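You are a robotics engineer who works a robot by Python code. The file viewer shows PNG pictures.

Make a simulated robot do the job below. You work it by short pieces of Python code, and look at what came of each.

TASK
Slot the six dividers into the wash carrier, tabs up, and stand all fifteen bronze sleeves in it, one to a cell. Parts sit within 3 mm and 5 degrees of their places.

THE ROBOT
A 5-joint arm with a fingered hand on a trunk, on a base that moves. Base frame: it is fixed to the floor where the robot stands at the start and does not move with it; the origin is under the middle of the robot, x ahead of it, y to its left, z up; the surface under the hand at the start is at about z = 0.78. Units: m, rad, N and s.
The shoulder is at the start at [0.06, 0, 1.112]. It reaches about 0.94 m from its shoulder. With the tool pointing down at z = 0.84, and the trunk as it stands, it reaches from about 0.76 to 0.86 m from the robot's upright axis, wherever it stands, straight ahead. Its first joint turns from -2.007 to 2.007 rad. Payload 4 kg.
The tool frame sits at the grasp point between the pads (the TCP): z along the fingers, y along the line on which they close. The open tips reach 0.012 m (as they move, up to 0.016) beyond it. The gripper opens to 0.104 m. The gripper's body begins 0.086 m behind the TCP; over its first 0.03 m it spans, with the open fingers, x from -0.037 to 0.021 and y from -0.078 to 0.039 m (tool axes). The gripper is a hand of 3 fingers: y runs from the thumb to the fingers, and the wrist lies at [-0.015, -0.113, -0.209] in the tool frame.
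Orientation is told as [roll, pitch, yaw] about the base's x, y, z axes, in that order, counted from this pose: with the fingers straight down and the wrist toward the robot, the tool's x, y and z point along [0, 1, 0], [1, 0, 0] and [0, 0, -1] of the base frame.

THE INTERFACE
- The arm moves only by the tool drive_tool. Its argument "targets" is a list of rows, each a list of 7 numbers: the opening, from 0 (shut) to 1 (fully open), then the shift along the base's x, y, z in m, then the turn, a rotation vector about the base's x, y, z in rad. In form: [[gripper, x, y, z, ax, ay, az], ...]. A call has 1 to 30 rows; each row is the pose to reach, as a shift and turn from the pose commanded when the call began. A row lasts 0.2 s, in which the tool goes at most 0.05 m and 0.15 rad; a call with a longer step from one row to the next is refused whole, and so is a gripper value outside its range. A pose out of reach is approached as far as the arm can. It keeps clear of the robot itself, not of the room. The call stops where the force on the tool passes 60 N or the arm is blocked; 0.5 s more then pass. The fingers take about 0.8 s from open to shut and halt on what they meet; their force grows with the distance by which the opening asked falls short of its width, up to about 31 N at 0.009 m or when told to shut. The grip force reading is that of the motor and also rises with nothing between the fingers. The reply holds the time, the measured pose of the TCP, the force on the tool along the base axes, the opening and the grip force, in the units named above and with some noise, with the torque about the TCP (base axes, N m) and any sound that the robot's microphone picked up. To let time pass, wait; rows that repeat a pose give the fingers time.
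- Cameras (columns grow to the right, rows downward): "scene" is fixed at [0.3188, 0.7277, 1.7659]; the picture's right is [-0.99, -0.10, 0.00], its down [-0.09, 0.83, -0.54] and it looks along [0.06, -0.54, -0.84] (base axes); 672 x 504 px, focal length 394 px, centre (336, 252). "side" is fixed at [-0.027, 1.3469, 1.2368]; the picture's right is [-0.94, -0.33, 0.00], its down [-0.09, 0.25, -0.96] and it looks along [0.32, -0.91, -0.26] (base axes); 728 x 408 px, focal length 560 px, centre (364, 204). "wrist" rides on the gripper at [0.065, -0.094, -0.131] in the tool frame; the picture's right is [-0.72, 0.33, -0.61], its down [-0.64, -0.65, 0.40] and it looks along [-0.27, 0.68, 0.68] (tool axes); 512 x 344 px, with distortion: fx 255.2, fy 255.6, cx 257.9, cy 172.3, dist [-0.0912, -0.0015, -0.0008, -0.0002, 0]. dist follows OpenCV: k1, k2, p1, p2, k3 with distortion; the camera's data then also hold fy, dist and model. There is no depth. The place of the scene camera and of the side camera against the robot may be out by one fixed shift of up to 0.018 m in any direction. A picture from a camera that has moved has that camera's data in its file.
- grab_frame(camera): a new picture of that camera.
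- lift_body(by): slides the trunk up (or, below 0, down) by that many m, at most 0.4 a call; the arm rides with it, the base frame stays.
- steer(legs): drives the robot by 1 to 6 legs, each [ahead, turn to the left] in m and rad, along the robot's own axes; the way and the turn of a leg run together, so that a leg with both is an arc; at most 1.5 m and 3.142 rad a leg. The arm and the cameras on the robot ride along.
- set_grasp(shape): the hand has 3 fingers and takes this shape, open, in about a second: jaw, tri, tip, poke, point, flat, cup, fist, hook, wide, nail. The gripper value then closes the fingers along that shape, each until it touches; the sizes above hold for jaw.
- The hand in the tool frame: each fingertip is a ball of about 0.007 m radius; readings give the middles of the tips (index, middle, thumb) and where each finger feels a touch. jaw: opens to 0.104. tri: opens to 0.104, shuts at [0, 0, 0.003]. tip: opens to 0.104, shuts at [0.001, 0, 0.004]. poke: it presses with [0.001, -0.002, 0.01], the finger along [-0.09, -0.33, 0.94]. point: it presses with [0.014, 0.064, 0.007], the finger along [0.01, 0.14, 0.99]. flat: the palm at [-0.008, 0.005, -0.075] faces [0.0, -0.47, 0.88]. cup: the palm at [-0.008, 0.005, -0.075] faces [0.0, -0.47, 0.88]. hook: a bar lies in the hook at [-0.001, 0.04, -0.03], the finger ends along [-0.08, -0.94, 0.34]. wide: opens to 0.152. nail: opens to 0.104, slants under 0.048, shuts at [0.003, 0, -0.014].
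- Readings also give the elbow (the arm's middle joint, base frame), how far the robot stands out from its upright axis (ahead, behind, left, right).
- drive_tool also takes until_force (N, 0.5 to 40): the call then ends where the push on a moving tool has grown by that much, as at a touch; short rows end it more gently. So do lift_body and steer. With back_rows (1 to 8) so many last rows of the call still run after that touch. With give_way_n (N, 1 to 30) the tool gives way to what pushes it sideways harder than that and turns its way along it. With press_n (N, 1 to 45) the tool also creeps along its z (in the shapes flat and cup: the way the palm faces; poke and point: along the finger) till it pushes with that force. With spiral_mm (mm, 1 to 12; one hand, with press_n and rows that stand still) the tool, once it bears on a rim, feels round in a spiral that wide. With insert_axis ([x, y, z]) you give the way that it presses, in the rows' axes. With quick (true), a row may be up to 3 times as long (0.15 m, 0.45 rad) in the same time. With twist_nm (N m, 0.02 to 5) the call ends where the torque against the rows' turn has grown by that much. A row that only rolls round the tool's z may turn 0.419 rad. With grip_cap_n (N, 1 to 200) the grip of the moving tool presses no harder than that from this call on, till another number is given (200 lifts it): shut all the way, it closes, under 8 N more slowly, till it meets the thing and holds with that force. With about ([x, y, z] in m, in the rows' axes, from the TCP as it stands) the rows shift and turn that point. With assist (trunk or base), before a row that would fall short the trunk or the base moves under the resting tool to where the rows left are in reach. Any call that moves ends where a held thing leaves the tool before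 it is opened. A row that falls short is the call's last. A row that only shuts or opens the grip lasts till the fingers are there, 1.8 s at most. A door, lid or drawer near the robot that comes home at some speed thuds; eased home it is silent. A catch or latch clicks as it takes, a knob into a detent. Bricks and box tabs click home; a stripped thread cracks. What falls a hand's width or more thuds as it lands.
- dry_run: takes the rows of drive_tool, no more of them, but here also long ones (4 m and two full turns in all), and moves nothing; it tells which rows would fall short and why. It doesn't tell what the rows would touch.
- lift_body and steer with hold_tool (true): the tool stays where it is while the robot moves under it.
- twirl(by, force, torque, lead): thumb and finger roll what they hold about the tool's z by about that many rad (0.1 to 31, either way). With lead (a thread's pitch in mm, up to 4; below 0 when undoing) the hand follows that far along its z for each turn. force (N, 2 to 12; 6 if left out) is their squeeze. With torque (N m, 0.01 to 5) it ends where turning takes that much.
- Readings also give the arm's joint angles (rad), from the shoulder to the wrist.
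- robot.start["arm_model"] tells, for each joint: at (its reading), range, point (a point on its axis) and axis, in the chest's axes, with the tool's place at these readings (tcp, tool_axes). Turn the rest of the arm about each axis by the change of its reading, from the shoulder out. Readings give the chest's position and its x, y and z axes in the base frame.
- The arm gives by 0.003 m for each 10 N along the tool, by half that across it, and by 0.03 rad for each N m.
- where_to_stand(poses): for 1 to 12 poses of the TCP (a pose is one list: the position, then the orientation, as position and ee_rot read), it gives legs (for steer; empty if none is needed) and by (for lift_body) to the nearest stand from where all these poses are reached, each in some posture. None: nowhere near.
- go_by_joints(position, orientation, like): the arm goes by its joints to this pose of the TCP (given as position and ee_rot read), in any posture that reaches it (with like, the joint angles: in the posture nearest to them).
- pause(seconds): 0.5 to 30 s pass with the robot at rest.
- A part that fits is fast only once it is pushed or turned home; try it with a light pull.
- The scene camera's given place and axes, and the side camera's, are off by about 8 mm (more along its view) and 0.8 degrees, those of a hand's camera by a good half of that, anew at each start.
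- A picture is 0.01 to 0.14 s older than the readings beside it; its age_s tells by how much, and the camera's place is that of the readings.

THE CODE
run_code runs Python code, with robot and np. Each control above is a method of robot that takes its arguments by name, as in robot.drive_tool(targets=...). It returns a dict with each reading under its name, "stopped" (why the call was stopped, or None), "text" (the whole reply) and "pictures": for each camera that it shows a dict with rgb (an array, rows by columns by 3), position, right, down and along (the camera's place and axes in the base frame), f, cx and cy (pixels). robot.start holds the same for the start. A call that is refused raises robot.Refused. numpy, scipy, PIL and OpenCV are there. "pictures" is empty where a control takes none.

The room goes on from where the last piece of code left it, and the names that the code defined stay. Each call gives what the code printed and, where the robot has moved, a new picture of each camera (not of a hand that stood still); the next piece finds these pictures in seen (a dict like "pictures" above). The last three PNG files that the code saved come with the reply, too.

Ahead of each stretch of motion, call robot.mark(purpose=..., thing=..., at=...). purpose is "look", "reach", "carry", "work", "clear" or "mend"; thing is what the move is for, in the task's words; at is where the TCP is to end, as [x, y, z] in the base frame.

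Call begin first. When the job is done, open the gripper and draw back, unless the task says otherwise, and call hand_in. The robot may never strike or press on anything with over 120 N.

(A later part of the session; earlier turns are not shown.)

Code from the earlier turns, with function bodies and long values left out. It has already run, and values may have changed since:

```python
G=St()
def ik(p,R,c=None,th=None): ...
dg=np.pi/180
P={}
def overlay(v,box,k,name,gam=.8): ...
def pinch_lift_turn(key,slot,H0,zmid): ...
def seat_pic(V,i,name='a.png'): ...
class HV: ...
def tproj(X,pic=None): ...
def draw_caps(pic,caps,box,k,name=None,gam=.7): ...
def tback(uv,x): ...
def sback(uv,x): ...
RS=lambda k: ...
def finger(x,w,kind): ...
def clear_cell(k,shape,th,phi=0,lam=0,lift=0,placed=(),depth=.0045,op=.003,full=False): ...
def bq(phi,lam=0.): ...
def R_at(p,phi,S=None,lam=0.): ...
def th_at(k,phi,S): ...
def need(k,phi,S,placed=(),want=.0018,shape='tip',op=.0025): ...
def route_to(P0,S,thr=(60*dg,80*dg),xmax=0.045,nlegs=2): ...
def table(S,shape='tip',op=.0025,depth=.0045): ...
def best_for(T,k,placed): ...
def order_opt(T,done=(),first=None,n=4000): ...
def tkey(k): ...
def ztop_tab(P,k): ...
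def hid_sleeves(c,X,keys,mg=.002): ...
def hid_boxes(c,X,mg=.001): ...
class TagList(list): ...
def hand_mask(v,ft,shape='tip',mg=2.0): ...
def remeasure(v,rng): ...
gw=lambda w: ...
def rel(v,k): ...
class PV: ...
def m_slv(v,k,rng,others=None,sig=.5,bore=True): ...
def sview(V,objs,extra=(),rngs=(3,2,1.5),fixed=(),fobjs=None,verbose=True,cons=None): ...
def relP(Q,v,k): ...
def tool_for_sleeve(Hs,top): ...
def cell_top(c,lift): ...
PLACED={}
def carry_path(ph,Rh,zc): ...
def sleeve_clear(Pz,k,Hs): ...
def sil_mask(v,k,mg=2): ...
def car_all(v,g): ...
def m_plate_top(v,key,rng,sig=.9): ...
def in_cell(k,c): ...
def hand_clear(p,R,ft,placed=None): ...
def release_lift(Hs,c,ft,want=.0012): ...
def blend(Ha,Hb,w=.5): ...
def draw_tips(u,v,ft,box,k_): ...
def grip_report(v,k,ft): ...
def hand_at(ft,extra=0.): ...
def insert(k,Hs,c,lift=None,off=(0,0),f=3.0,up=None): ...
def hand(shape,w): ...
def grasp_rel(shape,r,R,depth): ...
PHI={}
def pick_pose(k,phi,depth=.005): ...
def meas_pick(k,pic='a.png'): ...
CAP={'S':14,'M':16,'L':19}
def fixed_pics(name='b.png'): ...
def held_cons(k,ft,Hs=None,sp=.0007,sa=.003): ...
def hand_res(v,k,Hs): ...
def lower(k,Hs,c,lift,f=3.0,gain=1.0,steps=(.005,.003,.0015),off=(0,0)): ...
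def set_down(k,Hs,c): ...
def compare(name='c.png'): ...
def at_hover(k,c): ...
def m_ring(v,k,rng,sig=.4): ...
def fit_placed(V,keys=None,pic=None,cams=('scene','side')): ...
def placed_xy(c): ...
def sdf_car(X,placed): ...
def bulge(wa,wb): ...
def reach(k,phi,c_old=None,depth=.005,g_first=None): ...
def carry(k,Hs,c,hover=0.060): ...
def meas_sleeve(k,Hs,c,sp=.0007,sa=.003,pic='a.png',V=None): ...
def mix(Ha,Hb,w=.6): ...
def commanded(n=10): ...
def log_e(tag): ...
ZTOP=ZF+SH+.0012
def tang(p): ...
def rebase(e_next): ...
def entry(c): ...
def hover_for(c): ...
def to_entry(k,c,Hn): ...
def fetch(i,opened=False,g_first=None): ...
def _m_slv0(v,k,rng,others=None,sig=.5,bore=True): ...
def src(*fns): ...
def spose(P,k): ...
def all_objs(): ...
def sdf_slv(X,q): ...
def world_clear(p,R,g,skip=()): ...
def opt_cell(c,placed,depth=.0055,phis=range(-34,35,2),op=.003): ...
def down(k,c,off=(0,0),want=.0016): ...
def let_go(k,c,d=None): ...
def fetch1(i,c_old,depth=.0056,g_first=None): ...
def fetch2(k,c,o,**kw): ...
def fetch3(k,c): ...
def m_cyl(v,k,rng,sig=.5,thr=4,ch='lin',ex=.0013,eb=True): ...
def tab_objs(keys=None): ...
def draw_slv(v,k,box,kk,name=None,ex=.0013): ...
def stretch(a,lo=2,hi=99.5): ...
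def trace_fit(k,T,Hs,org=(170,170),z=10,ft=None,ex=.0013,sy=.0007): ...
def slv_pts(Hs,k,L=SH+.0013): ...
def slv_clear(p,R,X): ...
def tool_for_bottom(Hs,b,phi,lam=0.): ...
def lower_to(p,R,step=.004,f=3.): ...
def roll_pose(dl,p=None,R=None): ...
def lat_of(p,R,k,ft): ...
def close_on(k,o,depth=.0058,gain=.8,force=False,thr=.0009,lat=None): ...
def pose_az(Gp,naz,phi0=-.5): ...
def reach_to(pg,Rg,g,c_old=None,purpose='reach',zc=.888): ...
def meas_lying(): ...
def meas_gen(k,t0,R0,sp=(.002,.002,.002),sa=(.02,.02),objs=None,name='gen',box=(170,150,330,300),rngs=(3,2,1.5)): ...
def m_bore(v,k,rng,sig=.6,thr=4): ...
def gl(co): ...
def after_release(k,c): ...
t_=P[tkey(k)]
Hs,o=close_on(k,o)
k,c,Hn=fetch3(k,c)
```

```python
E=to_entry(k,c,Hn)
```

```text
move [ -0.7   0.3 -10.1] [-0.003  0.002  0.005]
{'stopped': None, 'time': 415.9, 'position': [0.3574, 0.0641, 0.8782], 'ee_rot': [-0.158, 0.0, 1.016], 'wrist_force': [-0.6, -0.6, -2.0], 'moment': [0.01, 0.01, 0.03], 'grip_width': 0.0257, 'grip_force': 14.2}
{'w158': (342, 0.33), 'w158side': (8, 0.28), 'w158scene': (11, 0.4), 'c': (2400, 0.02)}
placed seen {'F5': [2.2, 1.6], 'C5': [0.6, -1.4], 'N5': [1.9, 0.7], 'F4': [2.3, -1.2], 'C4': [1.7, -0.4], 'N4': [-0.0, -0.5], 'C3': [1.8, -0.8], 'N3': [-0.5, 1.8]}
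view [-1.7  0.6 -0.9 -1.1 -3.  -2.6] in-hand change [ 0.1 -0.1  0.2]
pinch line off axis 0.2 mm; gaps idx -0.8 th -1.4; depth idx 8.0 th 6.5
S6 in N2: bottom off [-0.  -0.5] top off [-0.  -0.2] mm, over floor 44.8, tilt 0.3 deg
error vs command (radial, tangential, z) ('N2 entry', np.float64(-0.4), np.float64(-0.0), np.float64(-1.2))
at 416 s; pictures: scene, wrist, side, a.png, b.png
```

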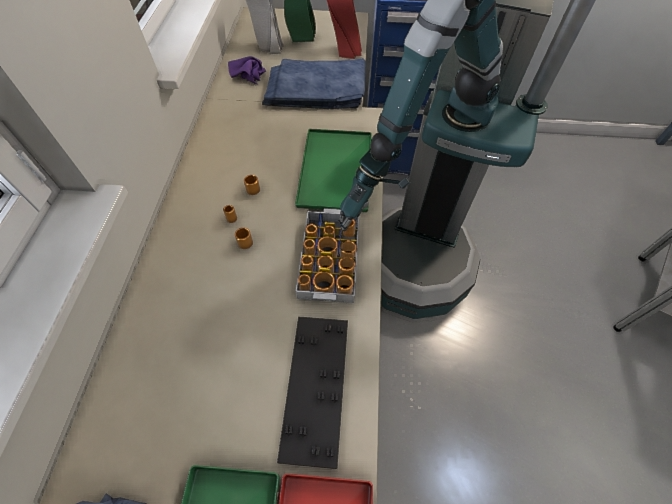

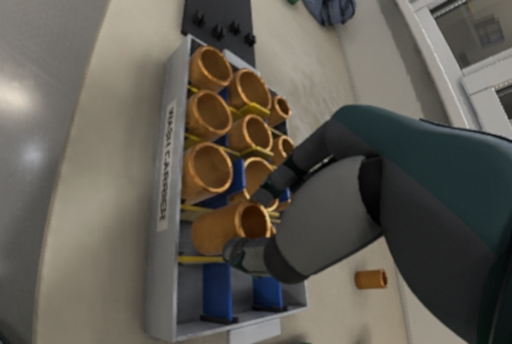

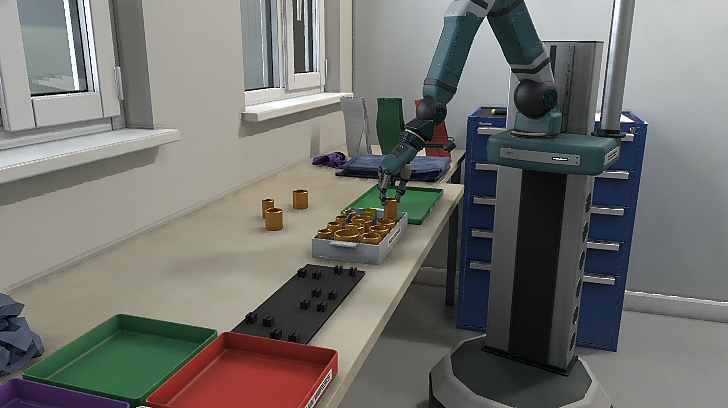

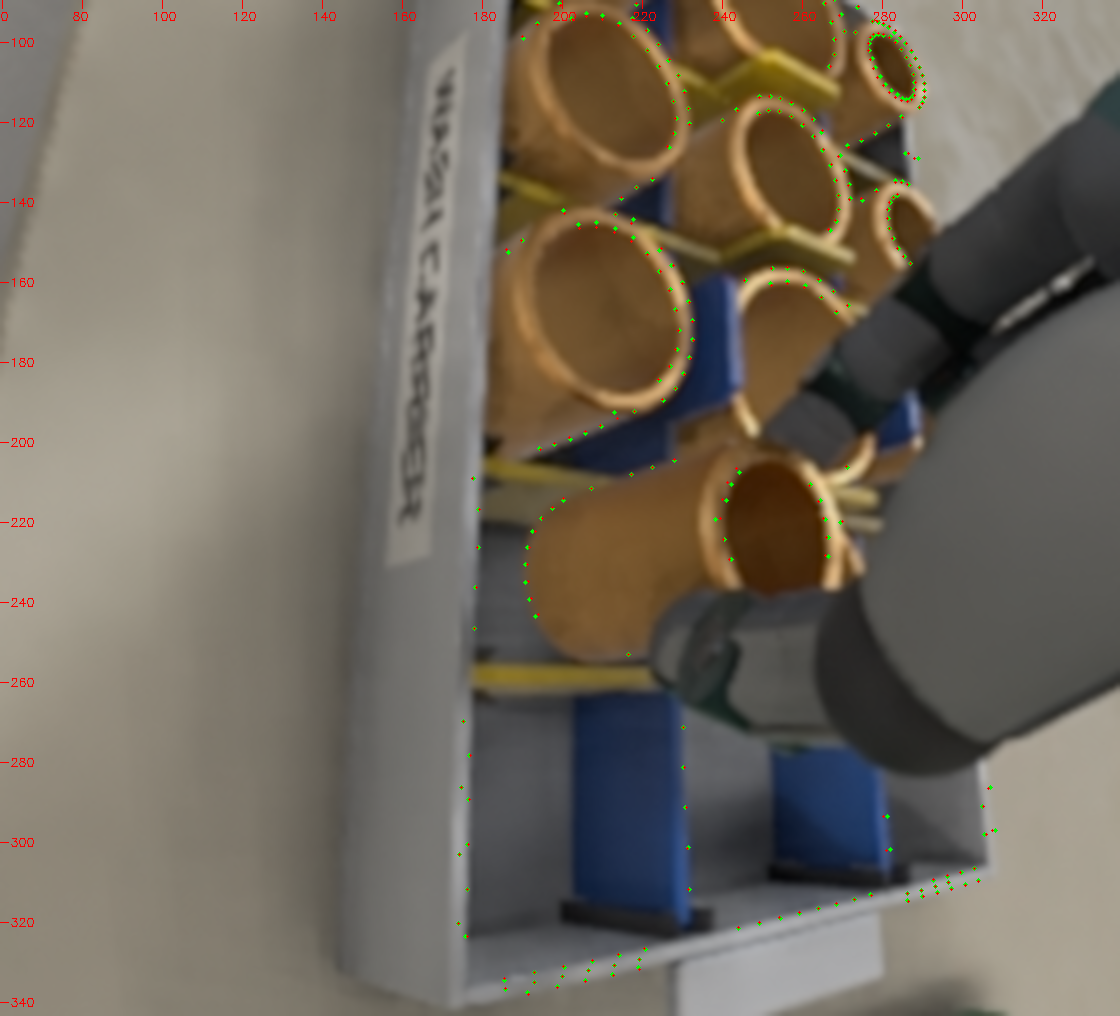

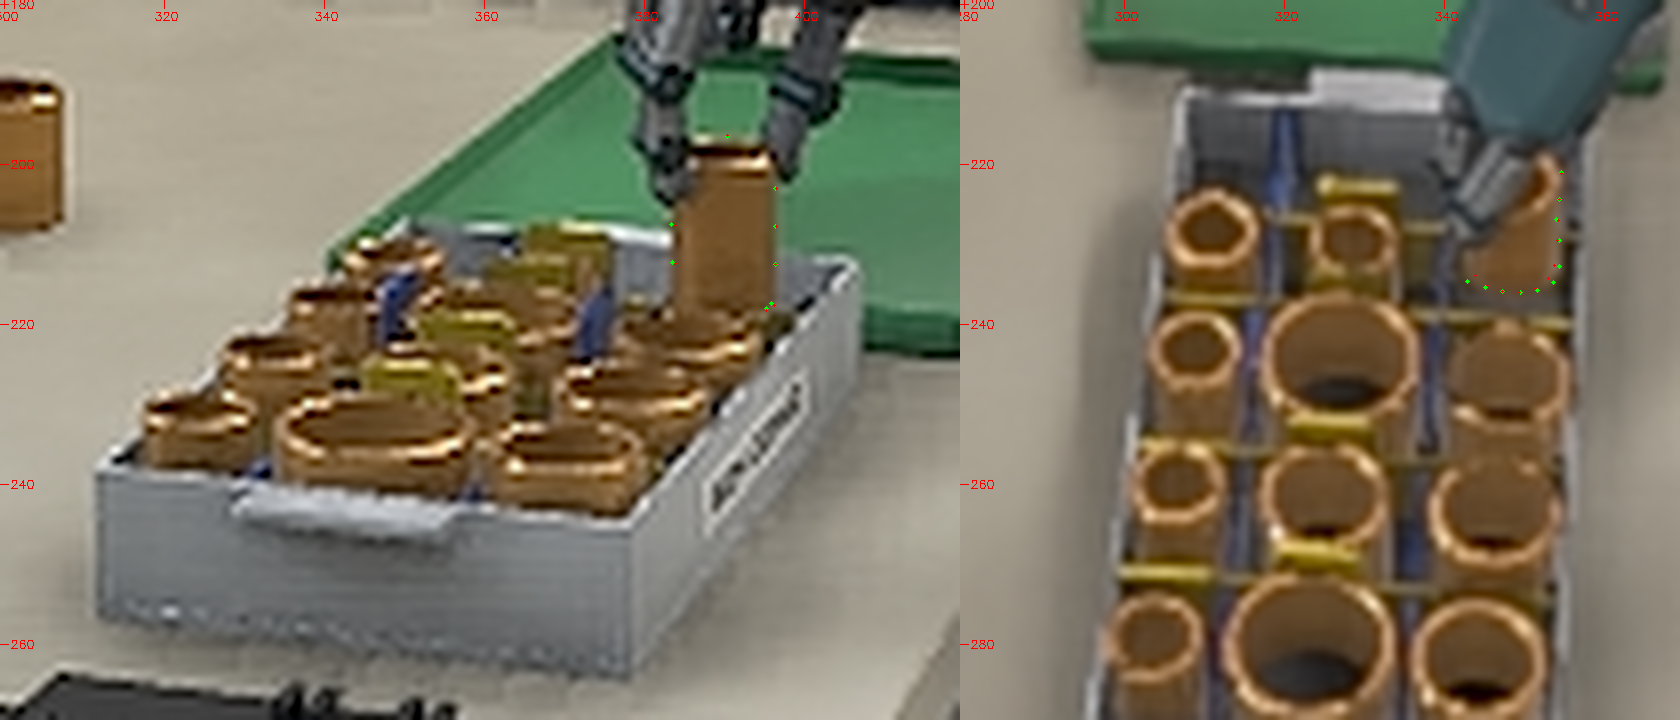

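```python
l,E=down(k,c,off=(.0002,-.0003),want=.0008)
```

```text
release lift 0.002 (np.float64(0.0009), 'rib:t0')
move [  0.2  -0.3 -42.8] [ 0.006  0.001 -0.005]
{'stopped': 'stopped in row 9: the force on the tool changed by as much as was aske', 'time': 418.6, 'position': [0.357, 0.0643, 0.8352], 'ee_rot': [-0.15, -0.007, 1.006], 'wrist_force': [0.9, 0.5, 1.7], 'moment': [-0.02, 0.03, 0.0], 'grip_width': 0.0257, 'grip_force': 14.2}
{'w159': (218, 0.36), 'w159side': (2, 0.16), 'w159scene': (4, 0.35), 'c': (2400, 0.01)}
placed seen {'F5': [2.3, 1.5], 'C5': [0.6, -1.4], 'N5': [1.6, 0.9], 'F4': [2.5, -1.5], 'C4': [1.6, -0.3], 'N4': [-0.0, -0.5], 'C3': [1.6, -0.6], 'N3': [-0.3, 1.9]}
view [-1.5  1.7 -1.1  0.  -2.2 -2.1] in-hand change [-0.9 -0.   0.2]
pinch line off axis -0.5 mm; gaps idx -0.8 th -1.3; depth idx 8.0 th 6.6
S6 in N2: bottom off [-0.  -0.9] top off [-0.  -1.1] mm, over floor 3.3, tilt 0.2 deg
error vs command (radial, tangential, z) ('N2 down', np.float64(-1.3), np.float64(0.7), np.float64(-0.5))
hand clearance (np.float64(0.0016), 'rib:t0') [[-0.0006, 0.0153, 0.0047], None, [0.0001, -0.0191, 0.0041]]
at 419 s; pictures: scene, wrist, side, a.png, b.png
```

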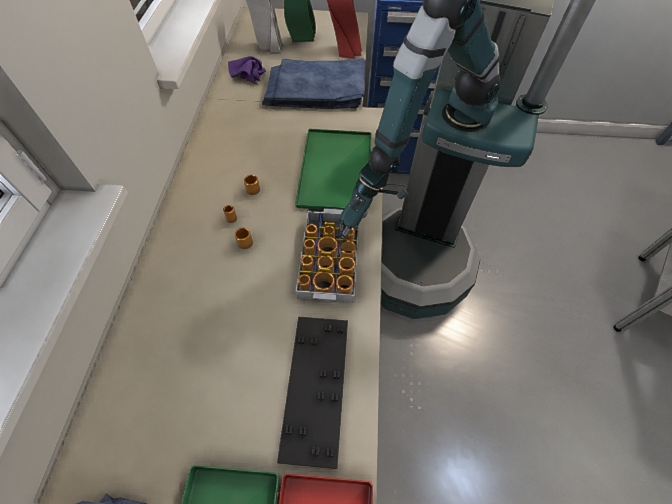

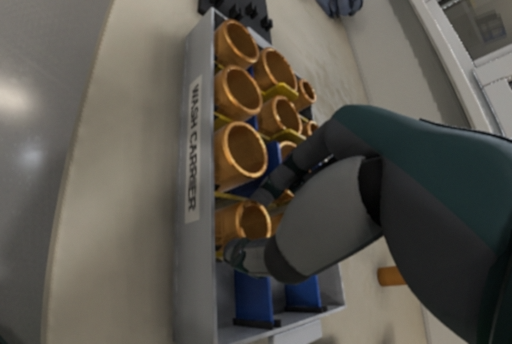

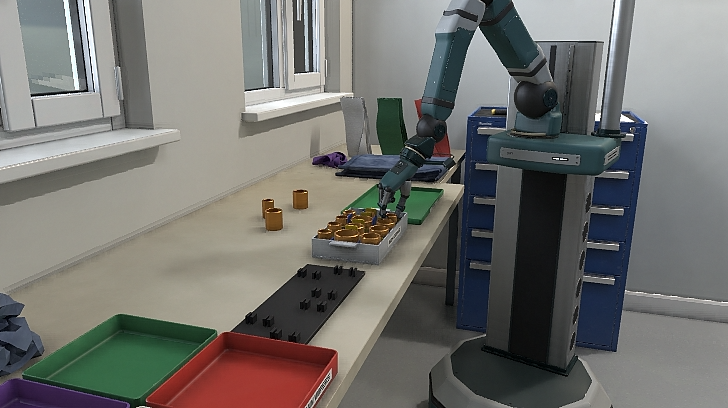

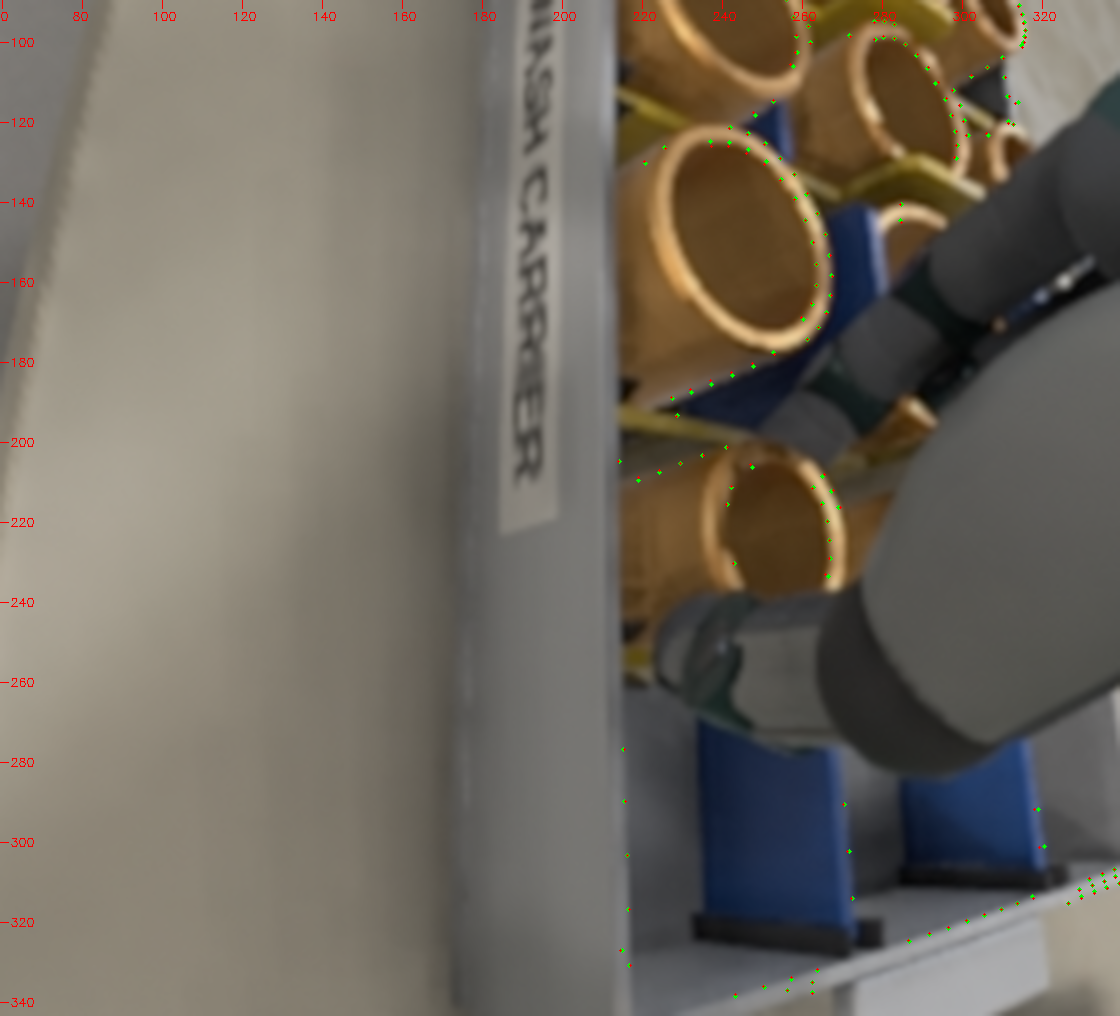

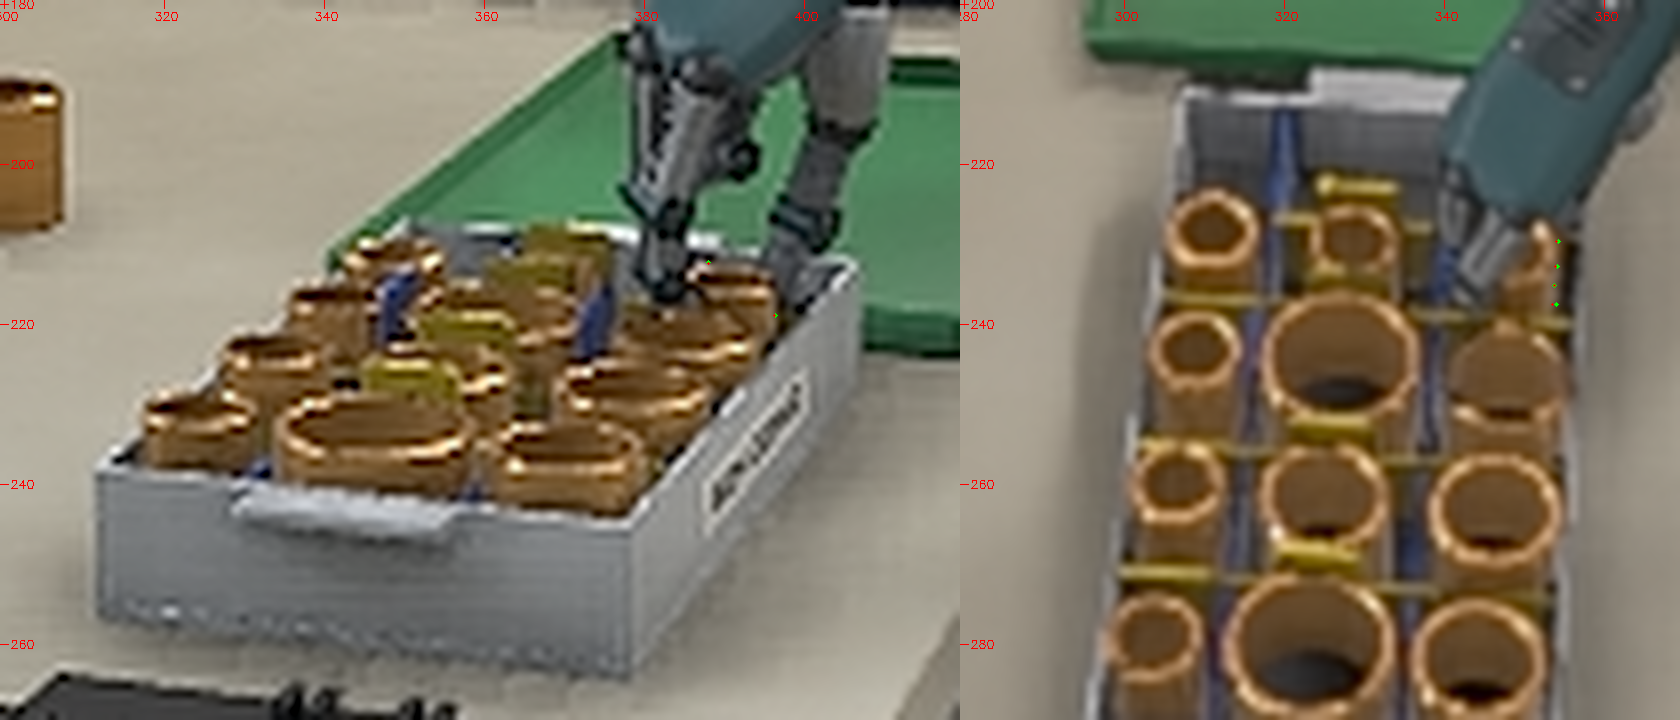

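```python
let_go(k,c); after_release(k,c)
pl=list(PLACED); print('C1'); opt_cell('C1',pl,depth=.006,phis=range(0,28,3),op=.003)
print('F1'); opt_cell('F1',pl+['C1'],depth=.0058,phis=range(-24,-9,2))
print('N1'); opt_cell('N1',pl+['C1','F1'],depth=.006,phis=range(-12,9,2))
```

```text
open 0.0357 [[0.0004, 0.0237, 0.0037], [-0.0073, -0.0037, -0.0585], [-0.0003, -0.0253, 0.0031]] touch [None, None, [0.0028, -0.0284, 0.0064]] {}
{'w160': (218, 0.35)}
{'F5': [2.1, 1.4], 'C5': [0.7, -1.5], 'N5': [1.6, 0.9], 'F4': [2.7, -1.4], 'C4': [1.7, -0.3], 'N4': [0.2, -0.6], 'F3': [0.9, -0.2], 'C3': [1.5, -0.5], 'N3': [-0.3, 2.0], 'C2': [-0.4, -0.2], 'F2': [0.3, -1.8], 'N2': [-0.4, -1.5]} z, tilt [ 0.8359 -0.0048  0.0029]
pinch line off axis -0.4 mm; gaps idx 4.4 th -0.4; depth idx 7.6 th 7.2
C1
0 -0.5 rib      0.9 rib      2.9 wall     4.5 wall     4.5 tab      4.5 tab    
3 -0.3 rib      1.2 rib      3.1 rib      5.1 rib      6.5 tab      6.5 tab    
6  0.6 rib      1.9 rib      3.7 rib      5.6 rib      7.5 rib      8.4 tab    
9  1.9 rib      3.0 rib      4.6 rib      6.4 rib      8.2 rib     10.3 tab    
12  1.9 div      3.4 div      5.4 div      7.4 div      9.1 rib     11.7 rib    
15  1.9 div      3.4 div      5.4 div      7.4 div      9.4 div     12.4 div    
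18  1.9 div      3.4 div      5.4 div      7.4 div      9.4 div     12.4 div    
21  2.0 div      3.5 div      5.5 div      7.5 div      9.5 div     12.5 div    
24  2.0 div      3.5 div      5.5 div      7.5 div      9.5 div     12.5 div    
27  2.1 div      3.6 div      5.6 div      7.6 div      9.6 div     12.6 div    
F1
-24 -2.5 F2      -1.7 F2      -0.7 F2       0.7 F2       2.3 F2       3.6 F2     
-22 -2.1 wall    -0.7 wall     0.2 F2       1.5 F2       3.0 F2       4.3 F2     
-20 -1.8 wall    -0.5 wall     1.2 F2       2.4 F2       3.8 F2       5.0 F2     
-18 -1.5 wall    -0.3 wall     1.5 wall     3.2 wall     4.7 F2       5.8 F2     
-16 -1.7 wall    -0.6 wall     1.0 wall     2.8 wall     4.7 wall     6.6 F2     
-14 -2.3 wall    -1.1 wall     0.7 wall     2.6 wall     4.5 wall     7.4 wall   
-12 -2.8 wall    -1.4 wall     0.4 wall     2.4 wall     4.3 wall     7.3 wall   
-10 -3.1 wall    -1.7 wall     0.3 wall     2.2 wall     4.2 wall     7.2 wall   
N1
-12 -2.9 wall    -1.4 wall     0.6 wall     2.6 wall     3.4 N2       4.1 N2     
-10 -2.9 wall    -1.4 wall     0.6 wall     2.6 wall     4.6 wall     5.4 N2     
-8 -2.9 wall    -1.4 wall     0.6 wall     2.6 wall     4.6 wall     6.7 N2     
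-6 -2.8 wall    -1.3 wall     0.6 wall     2.6 wall     4.6 wall     7.6 wall   
-4 -2.4 wall    -1.0 wall     0.9 wall     2.8 wall     4.8 wall     7.7 wall   
-2 -2.6 wall    -1.2 wall     0.7 wall     2.7 wall     4.7 wall     7.7 wall   
0 -2.9 wall    -1.4 wall     0.6 wall     2.6 wall     4.6 wall     7.6 wall   
2 -2.9 wall    -1.4 wall     0.6 wall     2.6 wall     4.6 wall     7.6 wall   
4 -2.9 wall    -1.4 wall     0.6 wall     2.6 wall     4.6 wall     7.6 wall   
6 -2.9 wall    -1.4 wall     0.6 wall     2.6 wall     4.6 wall     7.6 wall   
8 -2.9 wall    -1.4 wall     0.6 wall     2.6 wall     4.6 wall     7.0 C1
at 420 s; pictures: scene, wrist, side, a.png
```

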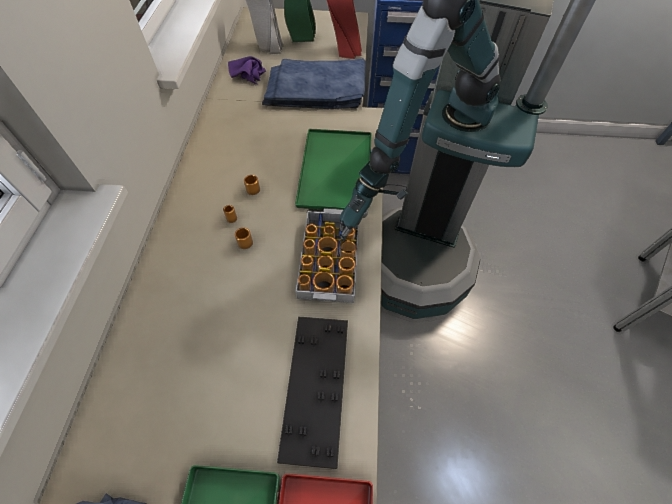

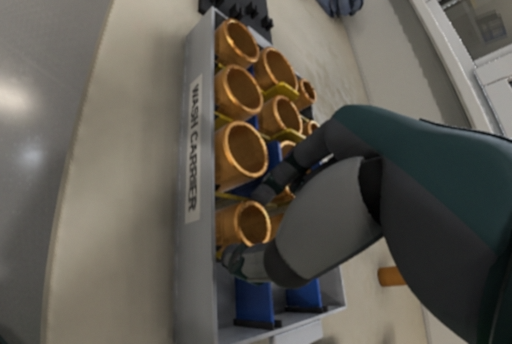

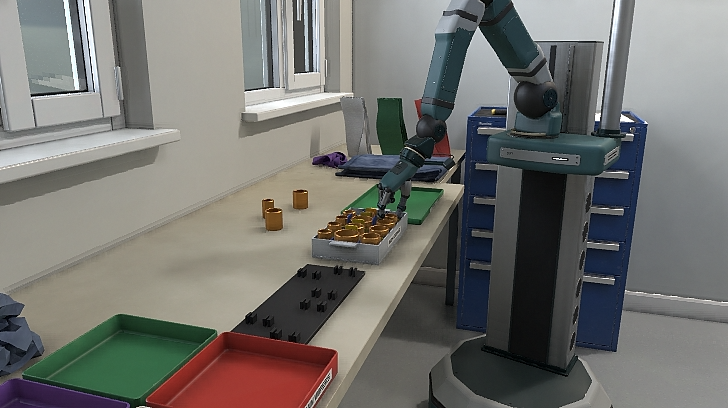

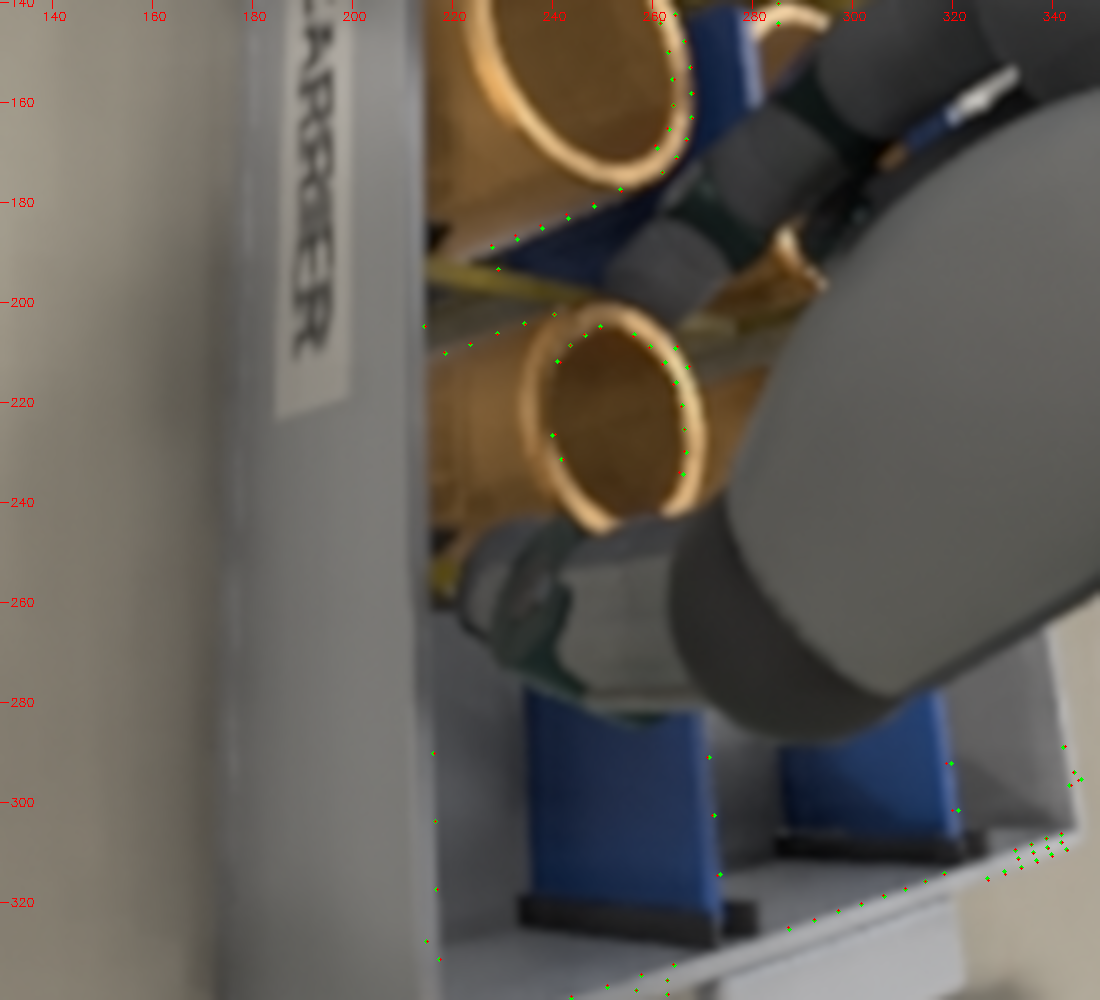

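```python
P[tkey(k)][2:]=[ZTOP,0,0]; PHI['C1']=14*dg
k,c,o=fetch1(12,'N2',depth=.006)
```

```text
16 rows; clear [(3, 'tab'), (9, 'tab'), (8, 'M5'), (6, 'M5'), (6, 'M5')] elbow 2.35
{'stopped': None, 'time': 423.7, 'position': [0.6837, -0.1085, 0.8284], 'ee_rot': [0.246, 0.005, -0.111], 'wrist_force': [0.3, -0.7, 0.5], 'moment': [0.0, 0.03, -0.03], 'grip_width': 0.0529, 'grip_force': 0.1}
[[-0.0002, 0.0337, 0.0045], [-0.0091, -0.0037, -0.0479], [-0.0006, -0.035, 0.0032]] None
{'w161': (95, 0.4)}
view [ 0.7  0.9  0.6  0.3 -1.2 -0.1] eb [0.] sleeve [0.3 1.9] landing [0.8 1.9 0.2]
pinch line off axis 0.3 mm; gaps idx 5.5 th 6.5; depth idx 7.3 th 5.9
error vs command (radial, tangential, z) ('M5 pick', np.float64(1.4), np.float64(0.5), np.float64(0.0))
{'plscene': (263, 0.31), 'plside': (196, 0.35)}
{'F5:S1': [0.5, 1.6], 'C5:L1': [0.1, 0.3], 'N5:M1': [1.1, 1.4], 'F4:S2': [0.2, -1.9], 'C4:M2': [0.5, -0.1], 'N4:M3': [-0.7, 0.1], 'F3:S4': [0.4, 0.5], 'C3:L2': [0.6, -0.1], 'N3:M4': [-1.6, 2.5], 'C2:S5': [0.1, 0.9], 'F2:S3': [0.5, -0.3], 'N2:S6': [-0.3, -0.3]}
at 424 s; pictures: scene, wrist, side, a.png, b.png
```

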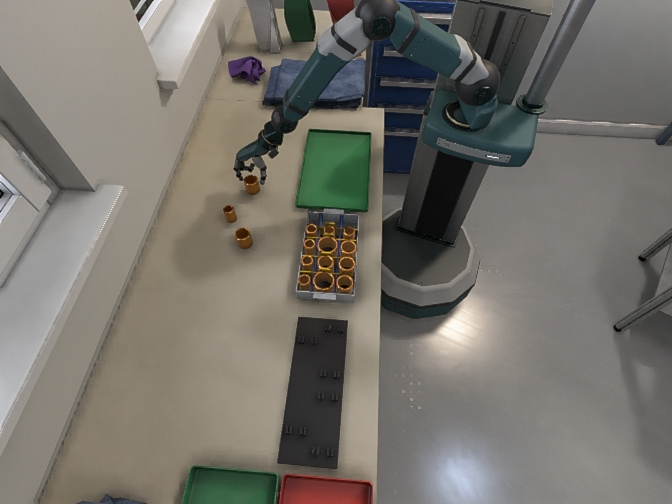

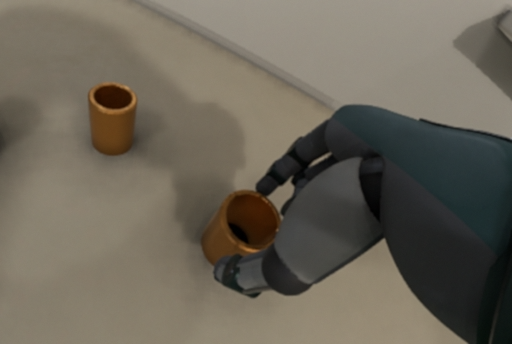

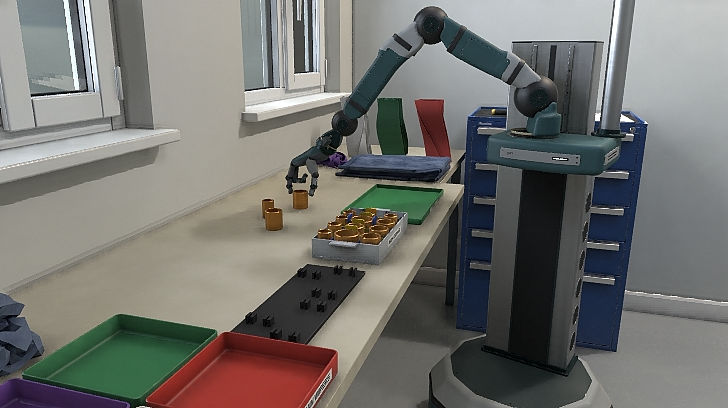

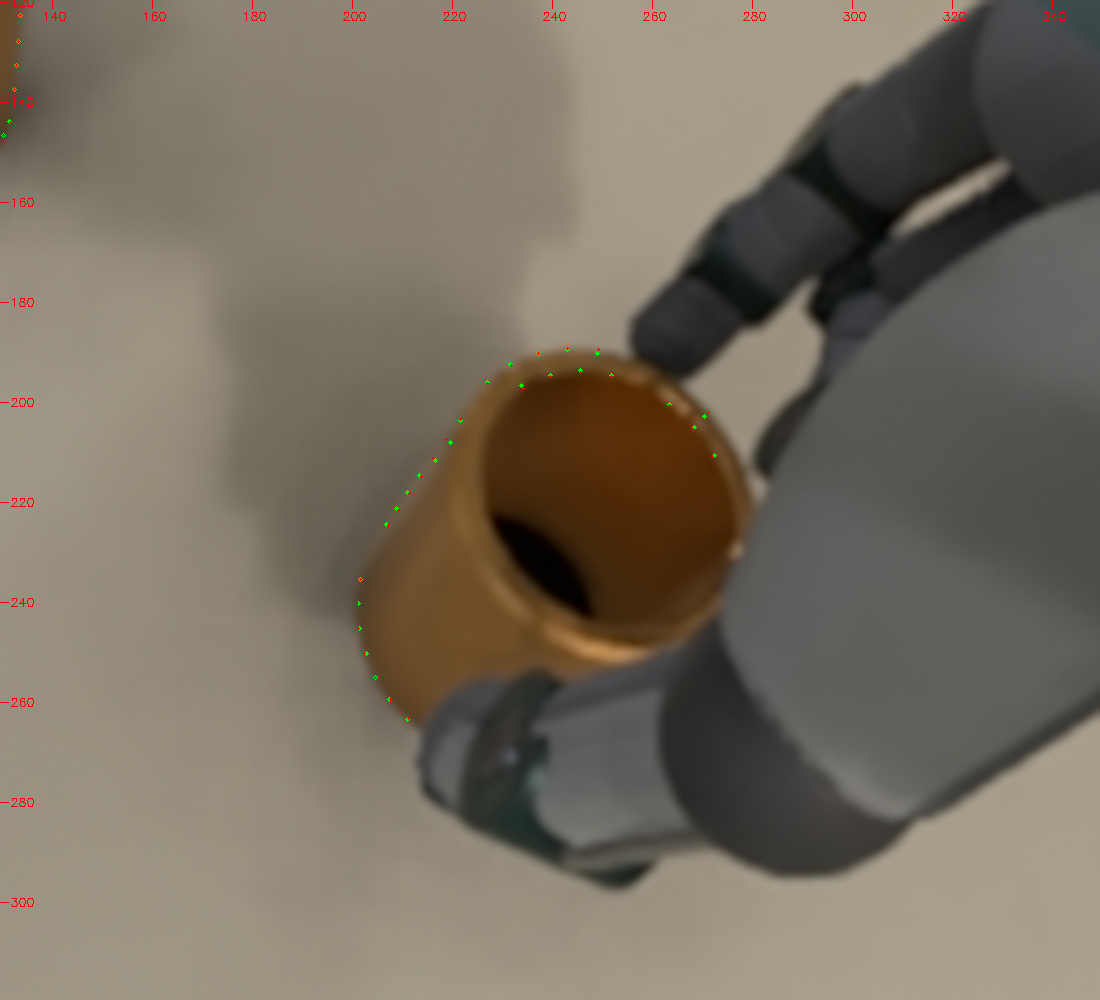

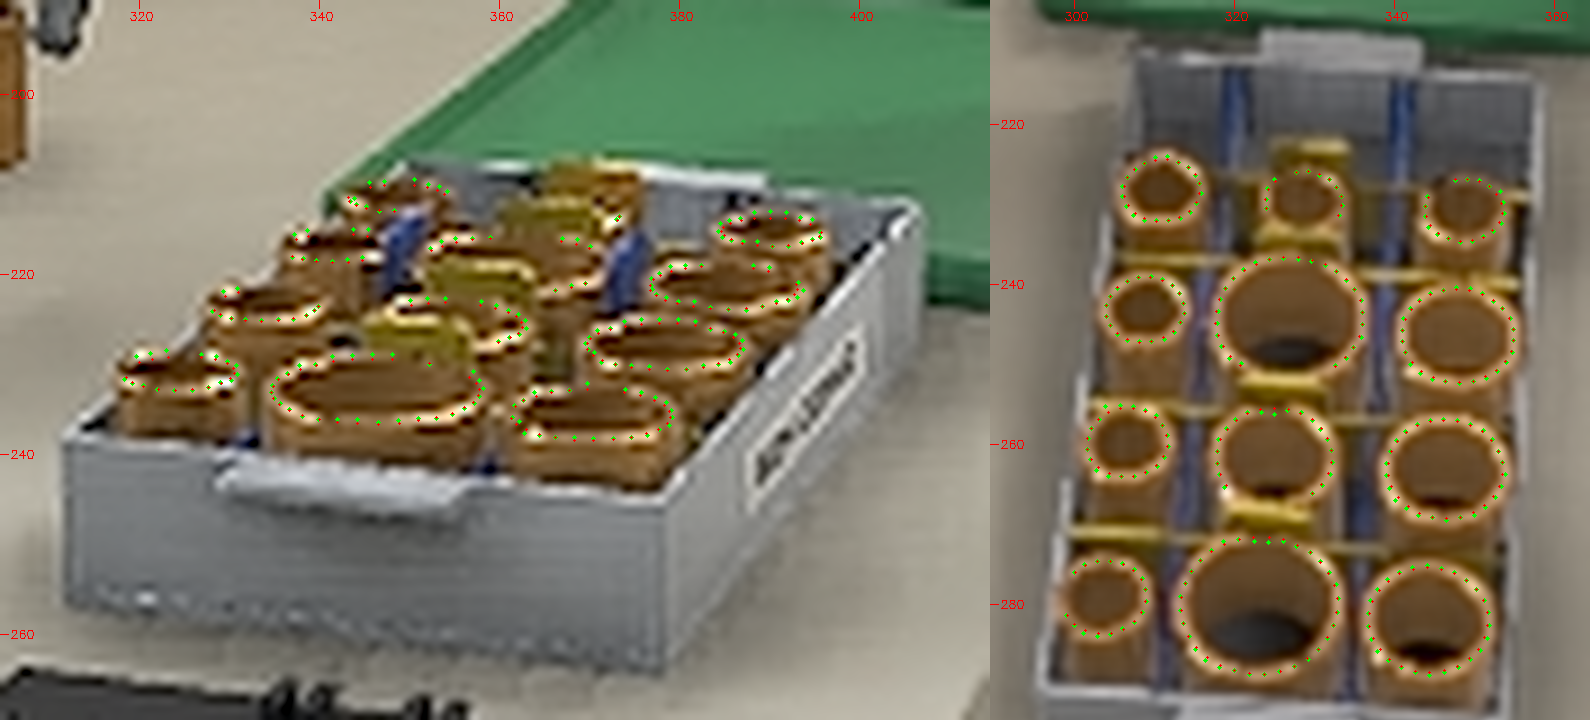

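```python
k,c,Hn=fetch2(k,c,o)
```

```text
dy 0.2 dz 0.5 move [0. 0. 0.]
None 0.0396 16.3 [-0.5, 0.4, -0.1] [[0.0003, 0.0271, 0.0034], [-0.0091, -0.004, -0.0532], [-0.0001, -0.0266, 0.0029]] [[-0.0002, 0.0234, 0.0039], None, [0.0, -0.0222, 0.003]]
view [ 0.4  0.6  0.7 -0.8 -1.2 -0. ] moved [-0.8 -0.2 -0.6  1.  -0.5] landing [-0.5 -0.5  0.3]
pinch line off axis 0.3 mm; gaps idx -0.7 th -2.3; depth idx 5.2 th 4.7
11 rows, clearance 0.016 elbow 1.63 2.36
{'stopped': None, 'time': 427.9, 'position': [0.4161, 0.0165, 0.9063], 'ee_rot': [0.245, 0.004, 0.288], 'wrist_force': [0.3, 0.0, -2.2], 'moment': [0.0, 0.0, -0.01], 'grip_width': 0.0387, 'grip_force': 16.3}
[[-0.0011, 0.0274, 0.004], [-0.0098, -0.0021, -0.0597], [-0.0028, -0.0271, 0.0031]] [[-0.0013, 0.0231, 0.0034], None, [-0.0009, -0.0212, 0.0029]]
{'w163': (536, 0.38), 'w163side': (20, 0.28), 'w163scene': (23, 0.3), 'c': (2400, 0.04)}
placed seen {'F5': [1.3, 1.4], 'C5': [0.3, -1.6], 'N5': [1.9, 0.2], 'F4': [0.9, -1.8], 'C4': [0.6, -1.0], 'N4': [-0.6, -0.5], 'F3': [0.8, 0.2], 'C3': [-0.0, -1.4], 'N3': [-1.6, 1.9], 'C2': [0.3, -0.4], 'F2': [0.4, -0.7], 'N2': [0.2, -1.4]}
view [ 0.4 -0.2 -1.1  0.4 -1.2 -2.1] in-hand change [-1.5 -0.1  0.8]
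pinch line off axis 0.9 mm; gaps idx -0.3 th -1.9; depth idx 5.0 th 4.5
M5 in C1: bottom off [-0.3 -2.9] top off [-0.2 -2.9] mm, over floor 70.2, tilt 0.2 deg
landing [-0.4 -1.7 -1.7]
outline change px {7: -0.9, 11: -2.1, 12: -2.8, 13: -2.4, 17: -1.8, 18: -0.5, 19: -0.3, 20: 0.0, 21: 0.3, 22: 0.5, 23: 1.1, 24: 1.4, 40: 1.3, 42: -3.0, 43: -2.7}
release (np.float64(0.0), (np.float64(0.0022), 'div:i0'))
error vs command (radial, tangential, z) ('C1 hover', np.float64(-1.5), np.float64(-0.9), np.float64(-2.0))
at 428 s; pictures: scene, wrist, side, a.png, b.png, c.png
```

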